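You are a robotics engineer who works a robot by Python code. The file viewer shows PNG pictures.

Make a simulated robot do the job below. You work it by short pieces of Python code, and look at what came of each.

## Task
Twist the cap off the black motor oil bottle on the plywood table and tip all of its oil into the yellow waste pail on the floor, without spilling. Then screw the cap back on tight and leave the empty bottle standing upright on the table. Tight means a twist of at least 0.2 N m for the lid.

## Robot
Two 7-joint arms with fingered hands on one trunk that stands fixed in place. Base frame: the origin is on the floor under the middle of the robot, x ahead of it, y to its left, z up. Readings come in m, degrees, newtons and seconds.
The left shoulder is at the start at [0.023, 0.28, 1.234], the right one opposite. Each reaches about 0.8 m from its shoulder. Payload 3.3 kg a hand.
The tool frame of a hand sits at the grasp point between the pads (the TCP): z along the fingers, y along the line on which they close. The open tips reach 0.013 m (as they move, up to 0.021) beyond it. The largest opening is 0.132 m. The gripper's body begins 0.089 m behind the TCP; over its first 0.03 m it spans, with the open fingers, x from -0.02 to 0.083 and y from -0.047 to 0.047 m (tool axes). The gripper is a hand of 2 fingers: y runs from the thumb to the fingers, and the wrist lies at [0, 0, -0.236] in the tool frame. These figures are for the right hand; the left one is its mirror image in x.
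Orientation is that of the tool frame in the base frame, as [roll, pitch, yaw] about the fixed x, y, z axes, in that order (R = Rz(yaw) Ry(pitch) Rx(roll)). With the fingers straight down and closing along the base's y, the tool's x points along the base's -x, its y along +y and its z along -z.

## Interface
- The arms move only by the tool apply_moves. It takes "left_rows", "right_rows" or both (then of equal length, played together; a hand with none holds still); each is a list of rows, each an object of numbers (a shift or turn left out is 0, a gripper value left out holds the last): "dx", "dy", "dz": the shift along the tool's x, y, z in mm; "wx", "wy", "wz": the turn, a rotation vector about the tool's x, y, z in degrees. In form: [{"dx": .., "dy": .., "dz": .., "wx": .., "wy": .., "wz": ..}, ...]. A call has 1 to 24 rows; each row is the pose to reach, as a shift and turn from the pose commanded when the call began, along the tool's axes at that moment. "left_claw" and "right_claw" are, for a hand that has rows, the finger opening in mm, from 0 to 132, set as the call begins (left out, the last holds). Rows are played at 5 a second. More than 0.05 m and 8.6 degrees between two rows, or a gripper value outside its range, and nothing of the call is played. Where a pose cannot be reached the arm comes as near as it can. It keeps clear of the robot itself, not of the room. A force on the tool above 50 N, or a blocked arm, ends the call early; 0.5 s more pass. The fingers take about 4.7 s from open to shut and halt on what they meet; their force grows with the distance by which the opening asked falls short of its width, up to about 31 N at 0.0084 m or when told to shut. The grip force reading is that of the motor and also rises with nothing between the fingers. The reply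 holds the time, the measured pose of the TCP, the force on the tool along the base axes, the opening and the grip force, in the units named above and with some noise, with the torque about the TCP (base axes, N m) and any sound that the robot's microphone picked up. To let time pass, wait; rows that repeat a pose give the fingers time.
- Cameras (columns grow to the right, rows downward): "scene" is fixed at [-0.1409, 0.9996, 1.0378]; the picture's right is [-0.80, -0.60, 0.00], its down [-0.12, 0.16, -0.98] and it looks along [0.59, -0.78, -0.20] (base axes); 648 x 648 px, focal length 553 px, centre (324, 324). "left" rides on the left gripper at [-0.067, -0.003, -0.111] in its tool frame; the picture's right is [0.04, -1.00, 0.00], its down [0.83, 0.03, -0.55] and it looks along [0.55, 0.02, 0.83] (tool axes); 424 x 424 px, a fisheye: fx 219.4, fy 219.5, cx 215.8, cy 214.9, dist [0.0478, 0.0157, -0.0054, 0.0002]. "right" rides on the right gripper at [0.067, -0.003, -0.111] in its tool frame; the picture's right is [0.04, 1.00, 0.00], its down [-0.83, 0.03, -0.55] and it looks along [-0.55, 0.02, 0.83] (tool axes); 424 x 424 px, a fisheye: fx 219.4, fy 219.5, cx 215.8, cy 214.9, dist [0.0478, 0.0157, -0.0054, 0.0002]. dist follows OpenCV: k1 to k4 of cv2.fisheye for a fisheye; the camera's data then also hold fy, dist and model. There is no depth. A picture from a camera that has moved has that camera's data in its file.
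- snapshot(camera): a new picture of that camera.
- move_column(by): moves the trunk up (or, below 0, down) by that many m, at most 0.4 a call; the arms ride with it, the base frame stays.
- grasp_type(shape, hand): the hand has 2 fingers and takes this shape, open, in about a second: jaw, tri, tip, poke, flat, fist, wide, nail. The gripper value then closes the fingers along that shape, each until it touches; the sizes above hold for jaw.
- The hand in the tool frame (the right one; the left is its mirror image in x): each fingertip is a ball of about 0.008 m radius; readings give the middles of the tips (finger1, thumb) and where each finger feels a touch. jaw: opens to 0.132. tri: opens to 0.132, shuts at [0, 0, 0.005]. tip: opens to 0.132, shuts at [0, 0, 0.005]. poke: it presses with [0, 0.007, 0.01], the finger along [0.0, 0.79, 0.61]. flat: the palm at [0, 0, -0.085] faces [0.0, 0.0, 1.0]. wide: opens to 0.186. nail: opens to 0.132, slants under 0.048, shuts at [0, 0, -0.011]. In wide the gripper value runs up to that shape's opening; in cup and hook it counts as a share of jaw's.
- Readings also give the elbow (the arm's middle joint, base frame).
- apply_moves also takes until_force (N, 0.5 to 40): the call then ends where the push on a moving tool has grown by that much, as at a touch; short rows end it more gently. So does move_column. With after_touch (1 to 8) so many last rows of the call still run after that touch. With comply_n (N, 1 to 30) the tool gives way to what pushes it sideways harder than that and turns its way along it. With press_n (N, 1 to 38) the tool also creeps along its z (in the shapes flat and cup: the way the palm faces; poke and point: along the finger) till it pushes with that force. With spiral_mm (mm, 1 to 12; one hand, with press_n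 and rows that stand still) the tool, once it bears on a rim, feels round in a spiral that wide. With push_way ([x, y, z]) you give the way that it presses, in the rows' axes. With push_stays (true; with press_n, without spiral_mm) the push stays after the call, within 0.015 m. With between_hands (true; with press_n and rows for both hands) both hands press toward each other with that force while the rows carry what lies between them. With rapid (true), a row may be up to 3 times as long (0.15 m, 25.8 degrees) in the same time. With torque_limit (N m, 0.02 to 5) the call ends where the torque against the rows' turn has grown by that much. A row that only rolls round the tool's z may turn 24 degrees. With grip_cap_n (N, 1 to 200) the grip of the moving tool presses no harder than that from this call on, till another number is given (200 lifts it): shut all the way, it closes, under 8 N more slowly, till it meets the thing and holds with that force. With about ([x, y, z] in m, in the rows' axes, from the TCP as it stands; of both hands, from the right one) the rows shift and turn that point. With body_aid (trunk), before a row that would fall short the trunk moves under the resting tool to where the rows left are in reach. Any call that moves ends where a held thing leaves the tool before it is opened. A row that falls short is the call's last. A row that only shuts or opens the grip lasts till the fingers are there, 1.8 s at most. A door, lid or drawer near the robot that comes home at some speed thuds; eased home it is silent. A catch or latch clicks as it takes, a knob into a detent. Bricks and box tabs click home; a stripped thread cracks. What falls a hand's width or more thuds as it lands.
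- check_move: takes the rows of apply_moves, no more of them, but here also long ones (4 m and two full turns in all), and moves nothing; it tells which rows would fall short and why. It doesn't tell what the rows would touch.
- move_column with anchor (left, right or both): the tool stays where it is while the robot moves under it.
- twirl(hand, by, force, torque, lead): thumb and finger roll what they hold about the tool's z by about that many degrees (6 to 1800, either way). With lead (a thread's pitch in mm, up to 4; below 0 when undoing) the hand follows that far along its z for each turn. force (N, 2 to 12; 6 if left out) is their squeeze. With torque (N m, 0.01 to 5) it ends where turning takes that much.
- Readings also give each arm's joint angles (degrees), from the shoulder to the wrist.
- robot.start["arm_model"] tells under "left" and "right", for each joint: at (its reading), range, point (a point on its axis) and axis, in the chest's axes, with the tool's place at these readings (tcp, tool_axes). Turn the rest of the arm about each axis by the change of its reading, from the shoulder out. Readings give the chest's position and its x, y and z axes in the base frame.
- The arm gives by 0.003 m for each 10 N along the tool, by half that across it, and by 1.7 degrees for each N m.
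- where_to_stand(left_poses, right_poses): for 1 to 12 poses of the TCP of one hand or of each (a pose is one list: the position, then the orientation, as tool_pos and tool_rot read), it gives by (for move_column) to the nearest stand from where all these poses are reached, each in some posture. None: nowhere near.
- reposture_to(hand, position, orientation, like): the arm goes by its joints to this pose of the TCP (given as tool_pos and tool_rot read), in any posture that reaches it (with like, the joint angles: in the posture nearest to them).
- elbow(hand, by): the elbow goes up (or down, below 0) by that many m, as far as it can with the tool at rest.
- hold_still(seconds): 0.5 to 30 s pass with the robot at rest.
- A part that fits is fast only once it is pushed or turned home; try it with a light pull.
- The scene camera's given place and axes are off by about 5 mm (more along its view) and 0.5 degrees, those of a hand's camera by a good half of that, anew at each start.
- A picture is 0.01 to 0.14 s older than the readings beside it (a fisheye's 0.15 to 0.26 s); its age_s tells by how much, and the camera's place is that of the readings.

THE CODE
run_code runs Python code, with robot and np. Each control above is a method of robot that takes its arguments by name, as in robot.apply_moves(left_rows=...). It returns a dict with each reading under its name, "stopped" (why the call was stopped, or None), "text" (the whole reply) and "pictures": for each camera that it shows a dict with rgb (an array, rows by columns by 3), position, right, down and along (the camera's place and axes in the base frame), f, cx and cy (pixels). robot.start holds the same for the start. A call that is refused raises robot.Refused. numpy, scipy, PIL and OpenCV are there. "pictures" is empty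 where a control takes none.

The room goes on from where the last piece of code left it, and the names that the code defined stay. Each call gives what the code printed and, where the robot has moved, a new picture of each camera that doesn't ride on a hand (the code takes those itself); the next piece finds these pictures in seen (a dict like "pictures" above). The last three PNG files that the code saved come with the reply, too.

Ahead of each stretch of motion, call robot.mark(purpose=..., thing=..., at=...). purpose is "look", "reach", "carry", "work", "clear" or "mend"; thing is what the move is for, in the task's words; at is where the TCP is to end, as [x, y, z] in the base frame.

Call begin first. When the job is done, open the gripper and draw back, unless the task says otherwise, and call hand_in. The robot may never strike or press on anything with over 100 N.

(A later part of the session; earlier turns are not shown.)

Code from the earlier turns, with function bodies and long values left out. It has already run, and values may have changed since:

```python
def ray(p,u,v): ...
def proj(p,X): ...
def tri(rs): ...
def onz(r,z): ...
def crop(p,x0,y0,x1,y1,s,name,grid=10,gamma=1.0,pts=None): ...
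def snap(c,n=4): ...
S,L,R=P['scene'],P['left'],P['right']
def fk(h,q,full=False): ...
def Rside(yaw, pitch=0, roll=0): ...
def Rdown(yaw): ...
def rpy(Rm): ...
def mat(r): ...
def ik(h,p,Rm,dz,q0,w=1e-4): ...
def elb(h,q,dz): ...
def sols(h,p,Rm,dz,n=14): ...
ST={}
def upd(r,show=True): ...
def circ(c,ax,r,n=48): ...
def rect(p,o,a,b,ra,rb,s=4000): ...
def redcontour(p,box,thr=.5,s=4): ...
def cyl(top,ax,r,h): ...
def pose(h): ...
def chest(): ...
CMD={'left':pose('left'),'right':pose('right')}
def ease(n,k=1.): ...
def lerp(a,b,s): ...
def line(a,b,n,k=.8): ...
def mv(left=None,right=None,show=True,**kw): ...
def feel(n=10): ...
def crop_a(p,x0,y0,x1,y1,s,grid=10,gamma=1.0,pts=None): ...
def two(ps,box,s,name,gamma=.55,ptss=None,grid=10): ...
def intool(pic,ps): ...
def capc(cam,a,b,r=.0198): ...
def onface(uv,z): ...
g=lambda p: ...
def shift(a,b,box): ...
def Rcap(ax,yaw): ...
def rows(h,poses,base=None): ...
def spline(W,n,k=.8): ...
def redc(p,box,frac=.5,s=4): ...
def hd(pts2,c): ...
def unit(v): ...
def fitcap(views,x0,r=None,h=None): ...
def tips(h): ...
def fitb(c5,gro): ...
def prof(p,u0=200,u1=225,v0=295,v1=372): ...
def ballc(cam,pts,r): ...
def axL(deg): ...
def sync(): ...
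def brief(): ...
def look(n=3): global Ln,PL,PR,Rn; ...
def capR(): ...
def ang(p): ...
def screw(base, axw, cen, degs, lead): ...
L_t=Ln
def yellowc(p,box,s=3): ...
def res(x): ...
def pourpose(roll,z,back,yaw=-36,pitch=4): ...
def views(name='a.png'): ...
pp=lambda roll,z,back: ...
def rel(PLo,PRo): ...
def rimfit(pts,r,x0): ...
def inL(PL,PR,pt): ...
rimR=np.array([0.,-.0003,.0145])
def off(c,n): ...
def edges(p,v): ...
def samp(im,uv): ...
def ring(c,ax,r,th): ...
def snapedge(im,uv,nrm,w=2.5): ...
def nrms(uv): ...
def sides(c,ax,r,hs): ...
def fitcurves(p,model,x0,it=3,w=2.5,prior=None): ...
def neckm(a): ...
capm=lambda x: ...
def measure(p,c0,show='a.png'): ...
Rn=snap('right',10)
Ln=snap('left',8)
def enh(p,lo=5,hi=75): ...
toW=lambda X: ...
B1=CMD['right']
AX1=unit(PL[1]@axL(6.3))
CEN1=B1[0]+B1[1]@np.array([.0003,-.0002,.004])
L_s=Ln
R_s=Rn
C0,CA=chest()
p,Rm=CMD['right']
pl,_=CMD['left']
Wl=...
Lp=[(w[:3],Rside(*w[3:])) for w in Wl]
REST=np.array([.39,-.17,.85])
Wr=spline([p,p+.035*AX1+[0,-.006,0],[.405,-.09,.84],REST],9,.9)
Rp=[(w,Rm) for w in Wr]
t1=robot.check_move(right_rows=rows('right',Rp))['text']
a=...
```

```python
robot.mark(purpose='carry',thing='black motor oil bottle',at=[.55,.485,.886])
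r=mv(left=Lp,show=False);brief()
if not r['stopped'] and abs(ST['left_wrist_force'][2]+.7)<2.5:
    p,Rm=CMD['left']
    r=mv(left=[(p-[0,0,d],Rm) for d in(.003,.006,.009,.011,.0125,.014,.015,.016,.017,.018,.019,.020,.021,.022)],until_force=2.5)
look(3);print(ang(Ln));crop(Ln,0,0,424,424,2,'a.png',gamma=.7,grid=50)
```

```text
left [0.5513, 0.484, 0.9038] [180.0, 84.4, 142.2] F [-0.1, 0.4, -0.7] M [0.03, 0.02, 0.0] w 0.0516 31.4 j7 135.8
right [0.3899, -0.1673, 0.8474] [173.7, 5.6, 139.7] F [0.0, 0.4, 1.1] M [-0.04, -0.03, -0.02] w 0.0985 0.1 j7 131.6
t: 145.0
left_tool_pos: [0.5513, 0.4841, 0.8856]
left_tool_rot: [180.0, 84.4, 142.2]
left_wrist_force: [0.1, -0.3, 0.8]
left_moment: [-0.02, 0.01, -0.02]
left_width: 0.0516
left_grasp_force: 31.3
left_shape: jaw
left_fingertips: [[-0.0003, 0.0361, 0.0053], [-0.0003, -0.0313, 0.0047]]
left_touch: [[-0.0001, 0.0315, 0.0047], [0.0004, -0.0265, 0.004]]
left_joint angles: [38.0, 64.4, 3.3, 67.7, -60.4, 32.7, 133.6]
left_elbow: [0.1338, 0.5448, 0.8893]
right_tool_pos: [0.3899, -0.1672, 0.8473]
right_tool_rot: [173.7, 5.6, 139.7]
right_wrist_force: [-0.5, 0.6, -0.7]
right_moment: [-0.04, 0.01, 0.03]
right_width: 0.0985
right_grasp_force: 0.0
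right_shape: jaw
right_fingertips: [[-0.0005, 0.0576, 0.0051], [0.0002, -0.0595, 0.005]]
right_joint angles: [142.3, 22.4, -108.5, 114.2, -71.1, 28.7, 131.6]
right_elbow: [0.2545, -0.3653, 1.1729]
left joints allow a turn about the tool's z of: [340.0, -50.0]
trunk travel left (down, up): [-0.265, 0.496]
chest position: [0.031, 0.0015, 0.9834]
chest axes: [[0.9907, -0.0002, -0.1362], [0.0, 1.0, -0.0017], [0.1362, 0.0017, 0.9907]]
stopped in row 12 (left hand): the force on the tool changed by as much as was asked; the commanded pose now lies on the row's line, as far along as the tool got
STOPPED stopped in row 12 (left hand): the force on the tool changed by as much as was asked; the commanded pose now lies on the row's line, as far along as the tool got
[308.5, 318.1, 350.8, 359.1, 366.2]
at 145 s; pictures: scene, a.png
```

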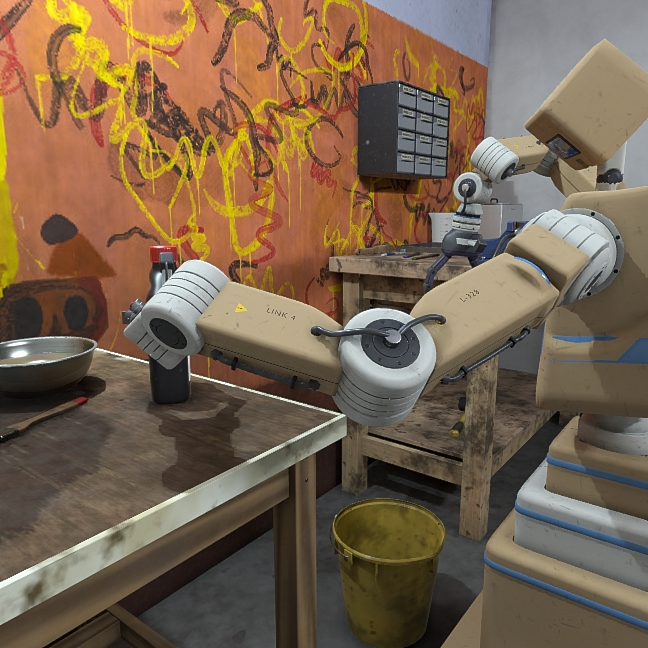

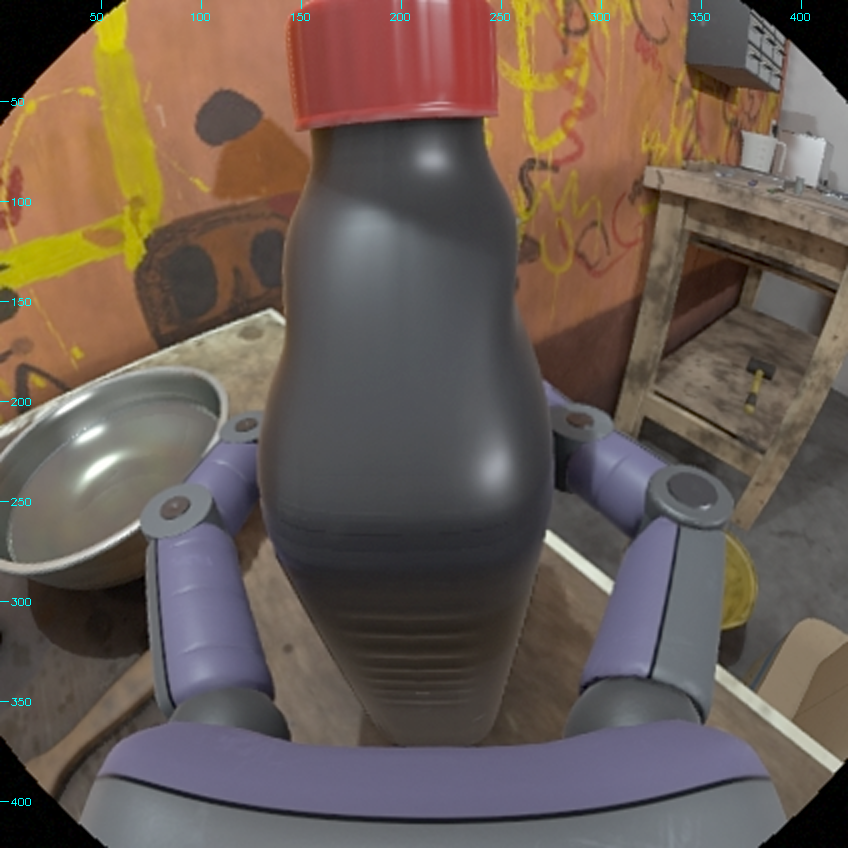

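```python
sync();p,Rm=CMD['left'];zt=Rm[:,2]
Lp=[(p-zt*.15*s+np.array([0,0,.09])*s**2.5,Rm) for s in ease(10,1)]
t=robot.check_move(left_rows=rows('left',Lp))['text'];print(t)
robot.mark(purpose='clear',thing='black motor oil bottle',at=[float(v) for v in Lp[-1][0]])
r=mv(left=[CMD['left']],left_claw=132,show=False);brief()
if 'short' not in t and ST['left_width']>.08:
    r=mv(left=Lp,left_claw=132)
look(3);views('a.png')
Sn=snap('scene');two([S,Sn],(0,230,260,470),3,'b.png',gamma=.8,grid=0)
two([S,Sn],(280,470,500,648),4,'c.png',gamma=.7,grid=0)
```

```text
every row is in reach
left fingertips at the last pose, as now bent (base frame): [[0.458, 0.6, 0.989], [0.417, 0.548, 0.99]]
left [0.5507, 0.4829, 0.885] [-179.9, 84.4, 142.3] F [0.7, 0.4, 0.4] M [-0.01, 0.0, 0.0] w 0.1317 0.0 j7 133.7
right [0.3899, -0.1673, 0.8474] [173.7, 5.6, 139.7] F [0.1, -0.8, -0.1] M [0.01, -0.01, -0.01] w 0.0985 0.1 j7 131.6
t: 148.7
left_tool_pos: [0.4333, 0.5744, 0.9899]
left_tool_rot: [-179.6, 84.4, 142.7]
left_wrist_force: [0.6, 0.3, 0.7]
left_moment: [0.01, 0.03, 0.02]
left_width: 0.1324
left_grasp_force: 0.0
left_shape: jaw
left_fingertips: [[-0.0003, 0.0747, 0.0053], [0.0004, -0.0752, 0.0052]]
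left_joint angles: [16.0, 87.1, 28.0, 55.8, -77.3, 54.0, 128.9]
left_elbow: [0.0715, 0.5719, 0.9856]
right_tool_pos: [0.3899, -0.1672, 0.8473]
right_tool_rot: [173.7, 5.6, 139.7]
right_wrist_force: [1.3, 0.3, 0.5]
right_moment: [0.03, 0.02, -0.02]
right_width: 0.0985
right_grasp_force: 0.0
right_shape: jaw
right_fingertips: [[-0.0005, 0.0576, 0.0051], [0.0002, -0.0595, 0.005]]
right_joint angles: [142.2, 22.5, -108.6, 114.2, -71.0, 28.7, 131.5]
right_elbow: [0.253, -0.3671, 1.1709]
left joints allow a turn about the tool's z of: [300.0, -40.0]
trunk travel left (down, up): [-0.265, 0.496]
chest position: [0.0308, 0.0014, 0.9833]
chest axes: [[0.9908, -0.0003, -0.1355], [0.0, 1.0, -0.0021], [0.1355, 0.002, 0.9908]]
at 149 s; pictures: scene, a.png, b.png, c.png
```

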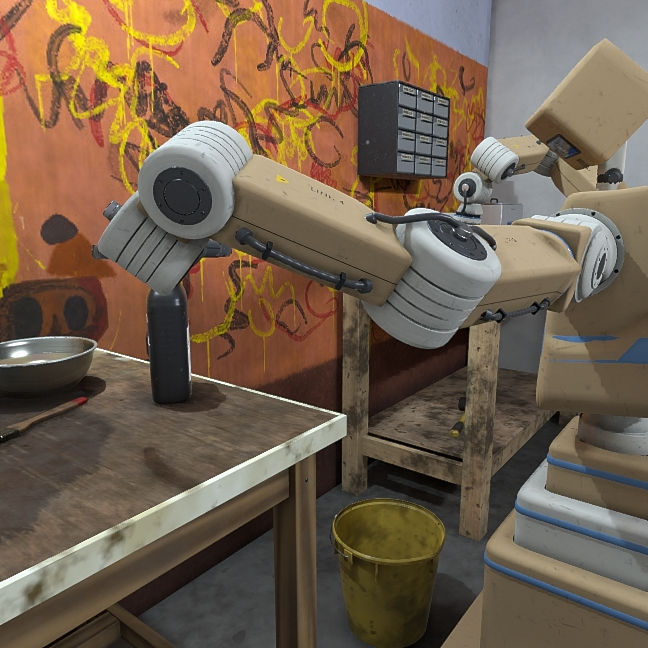

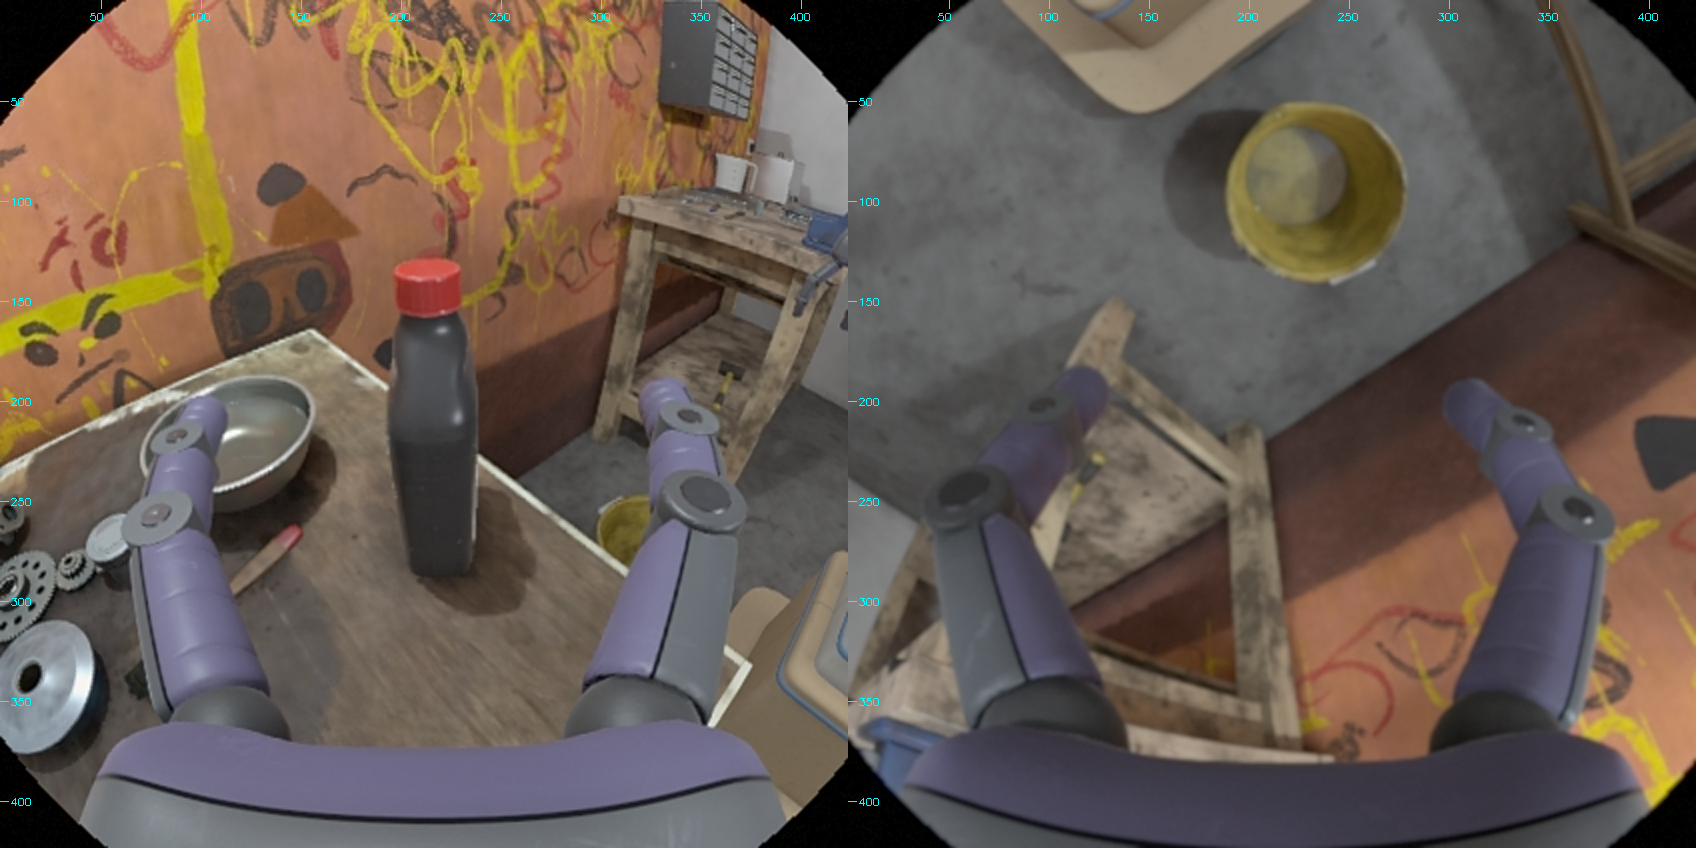

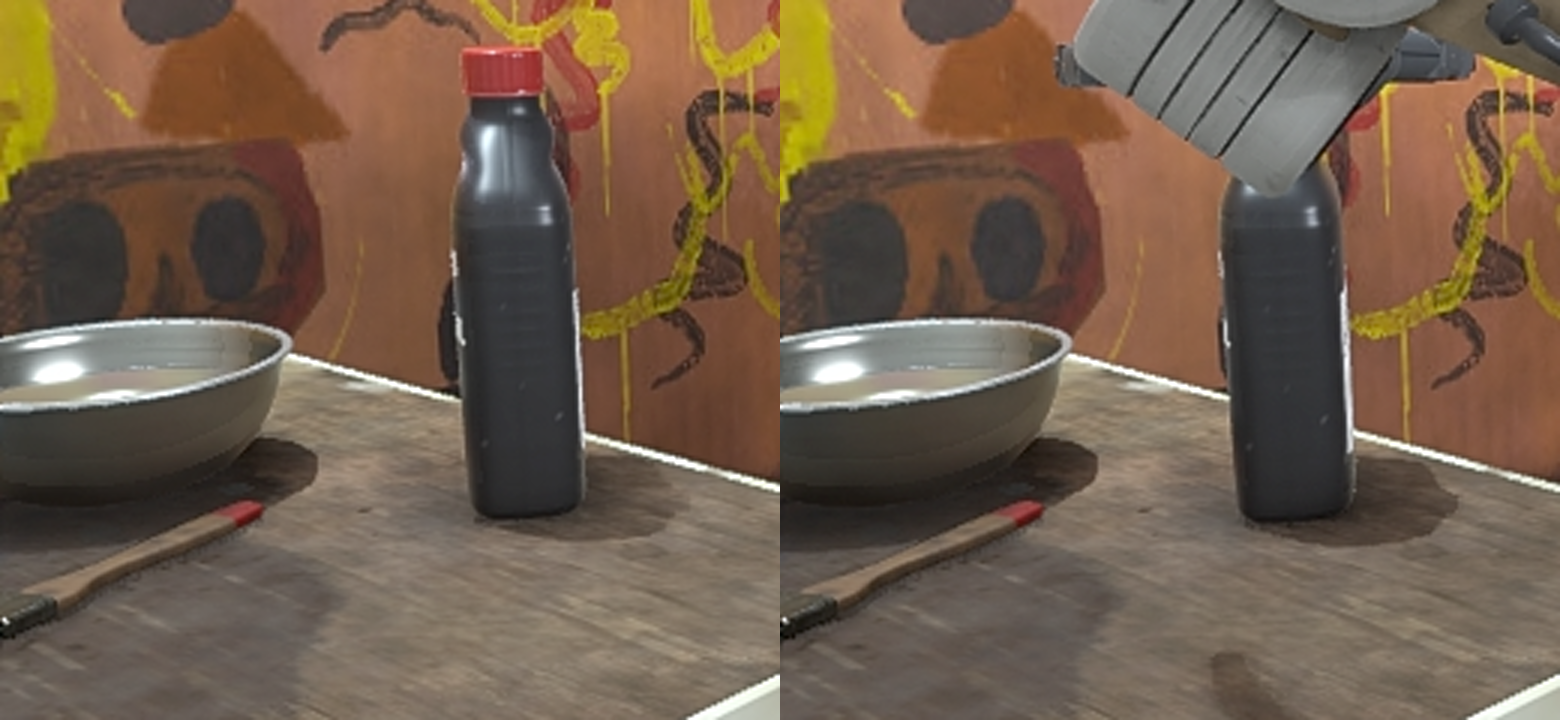

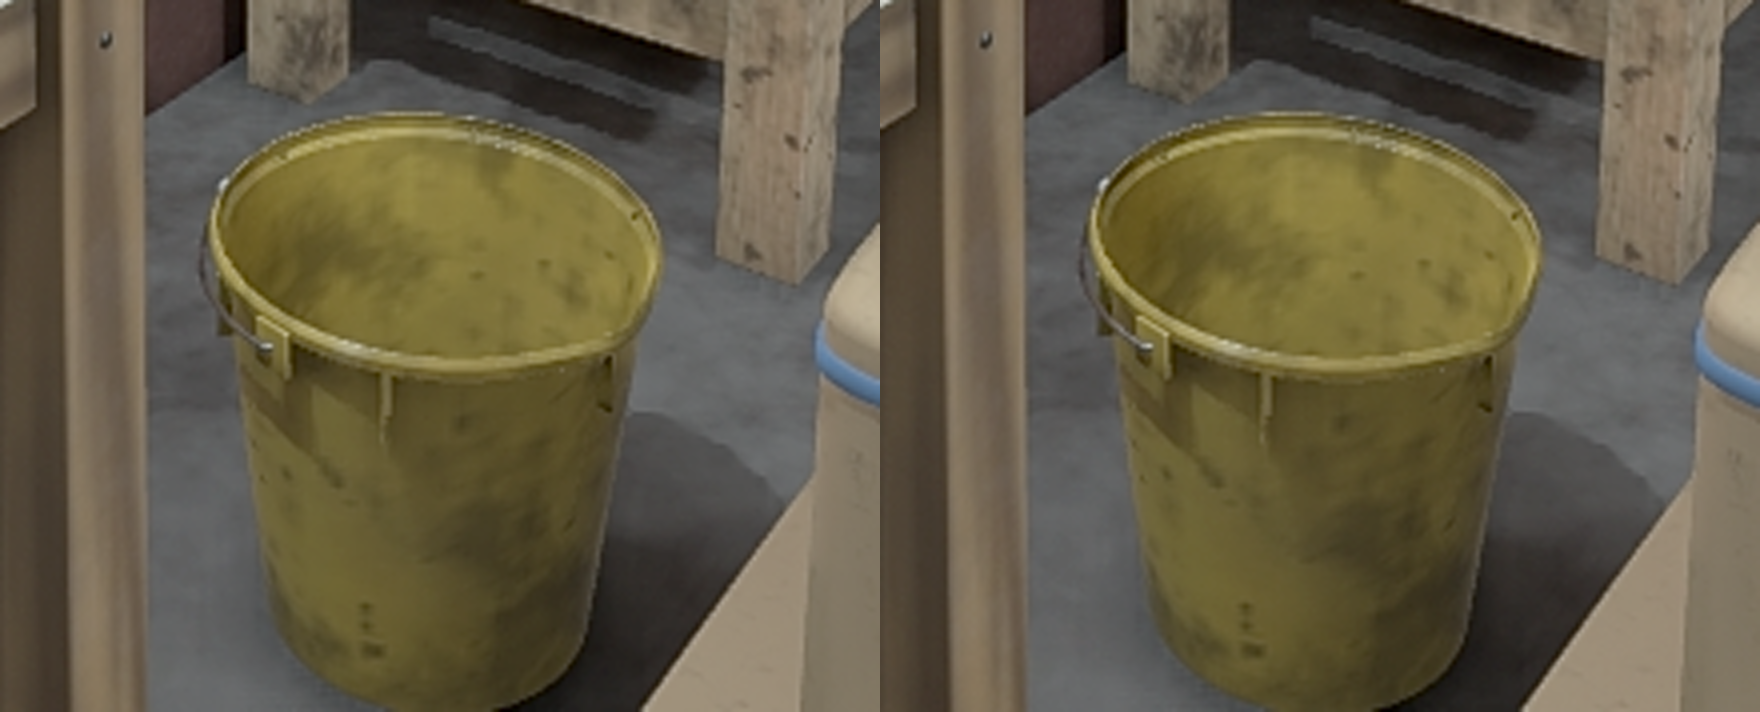

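Request:
hand_in()

```text
Handed in.
```

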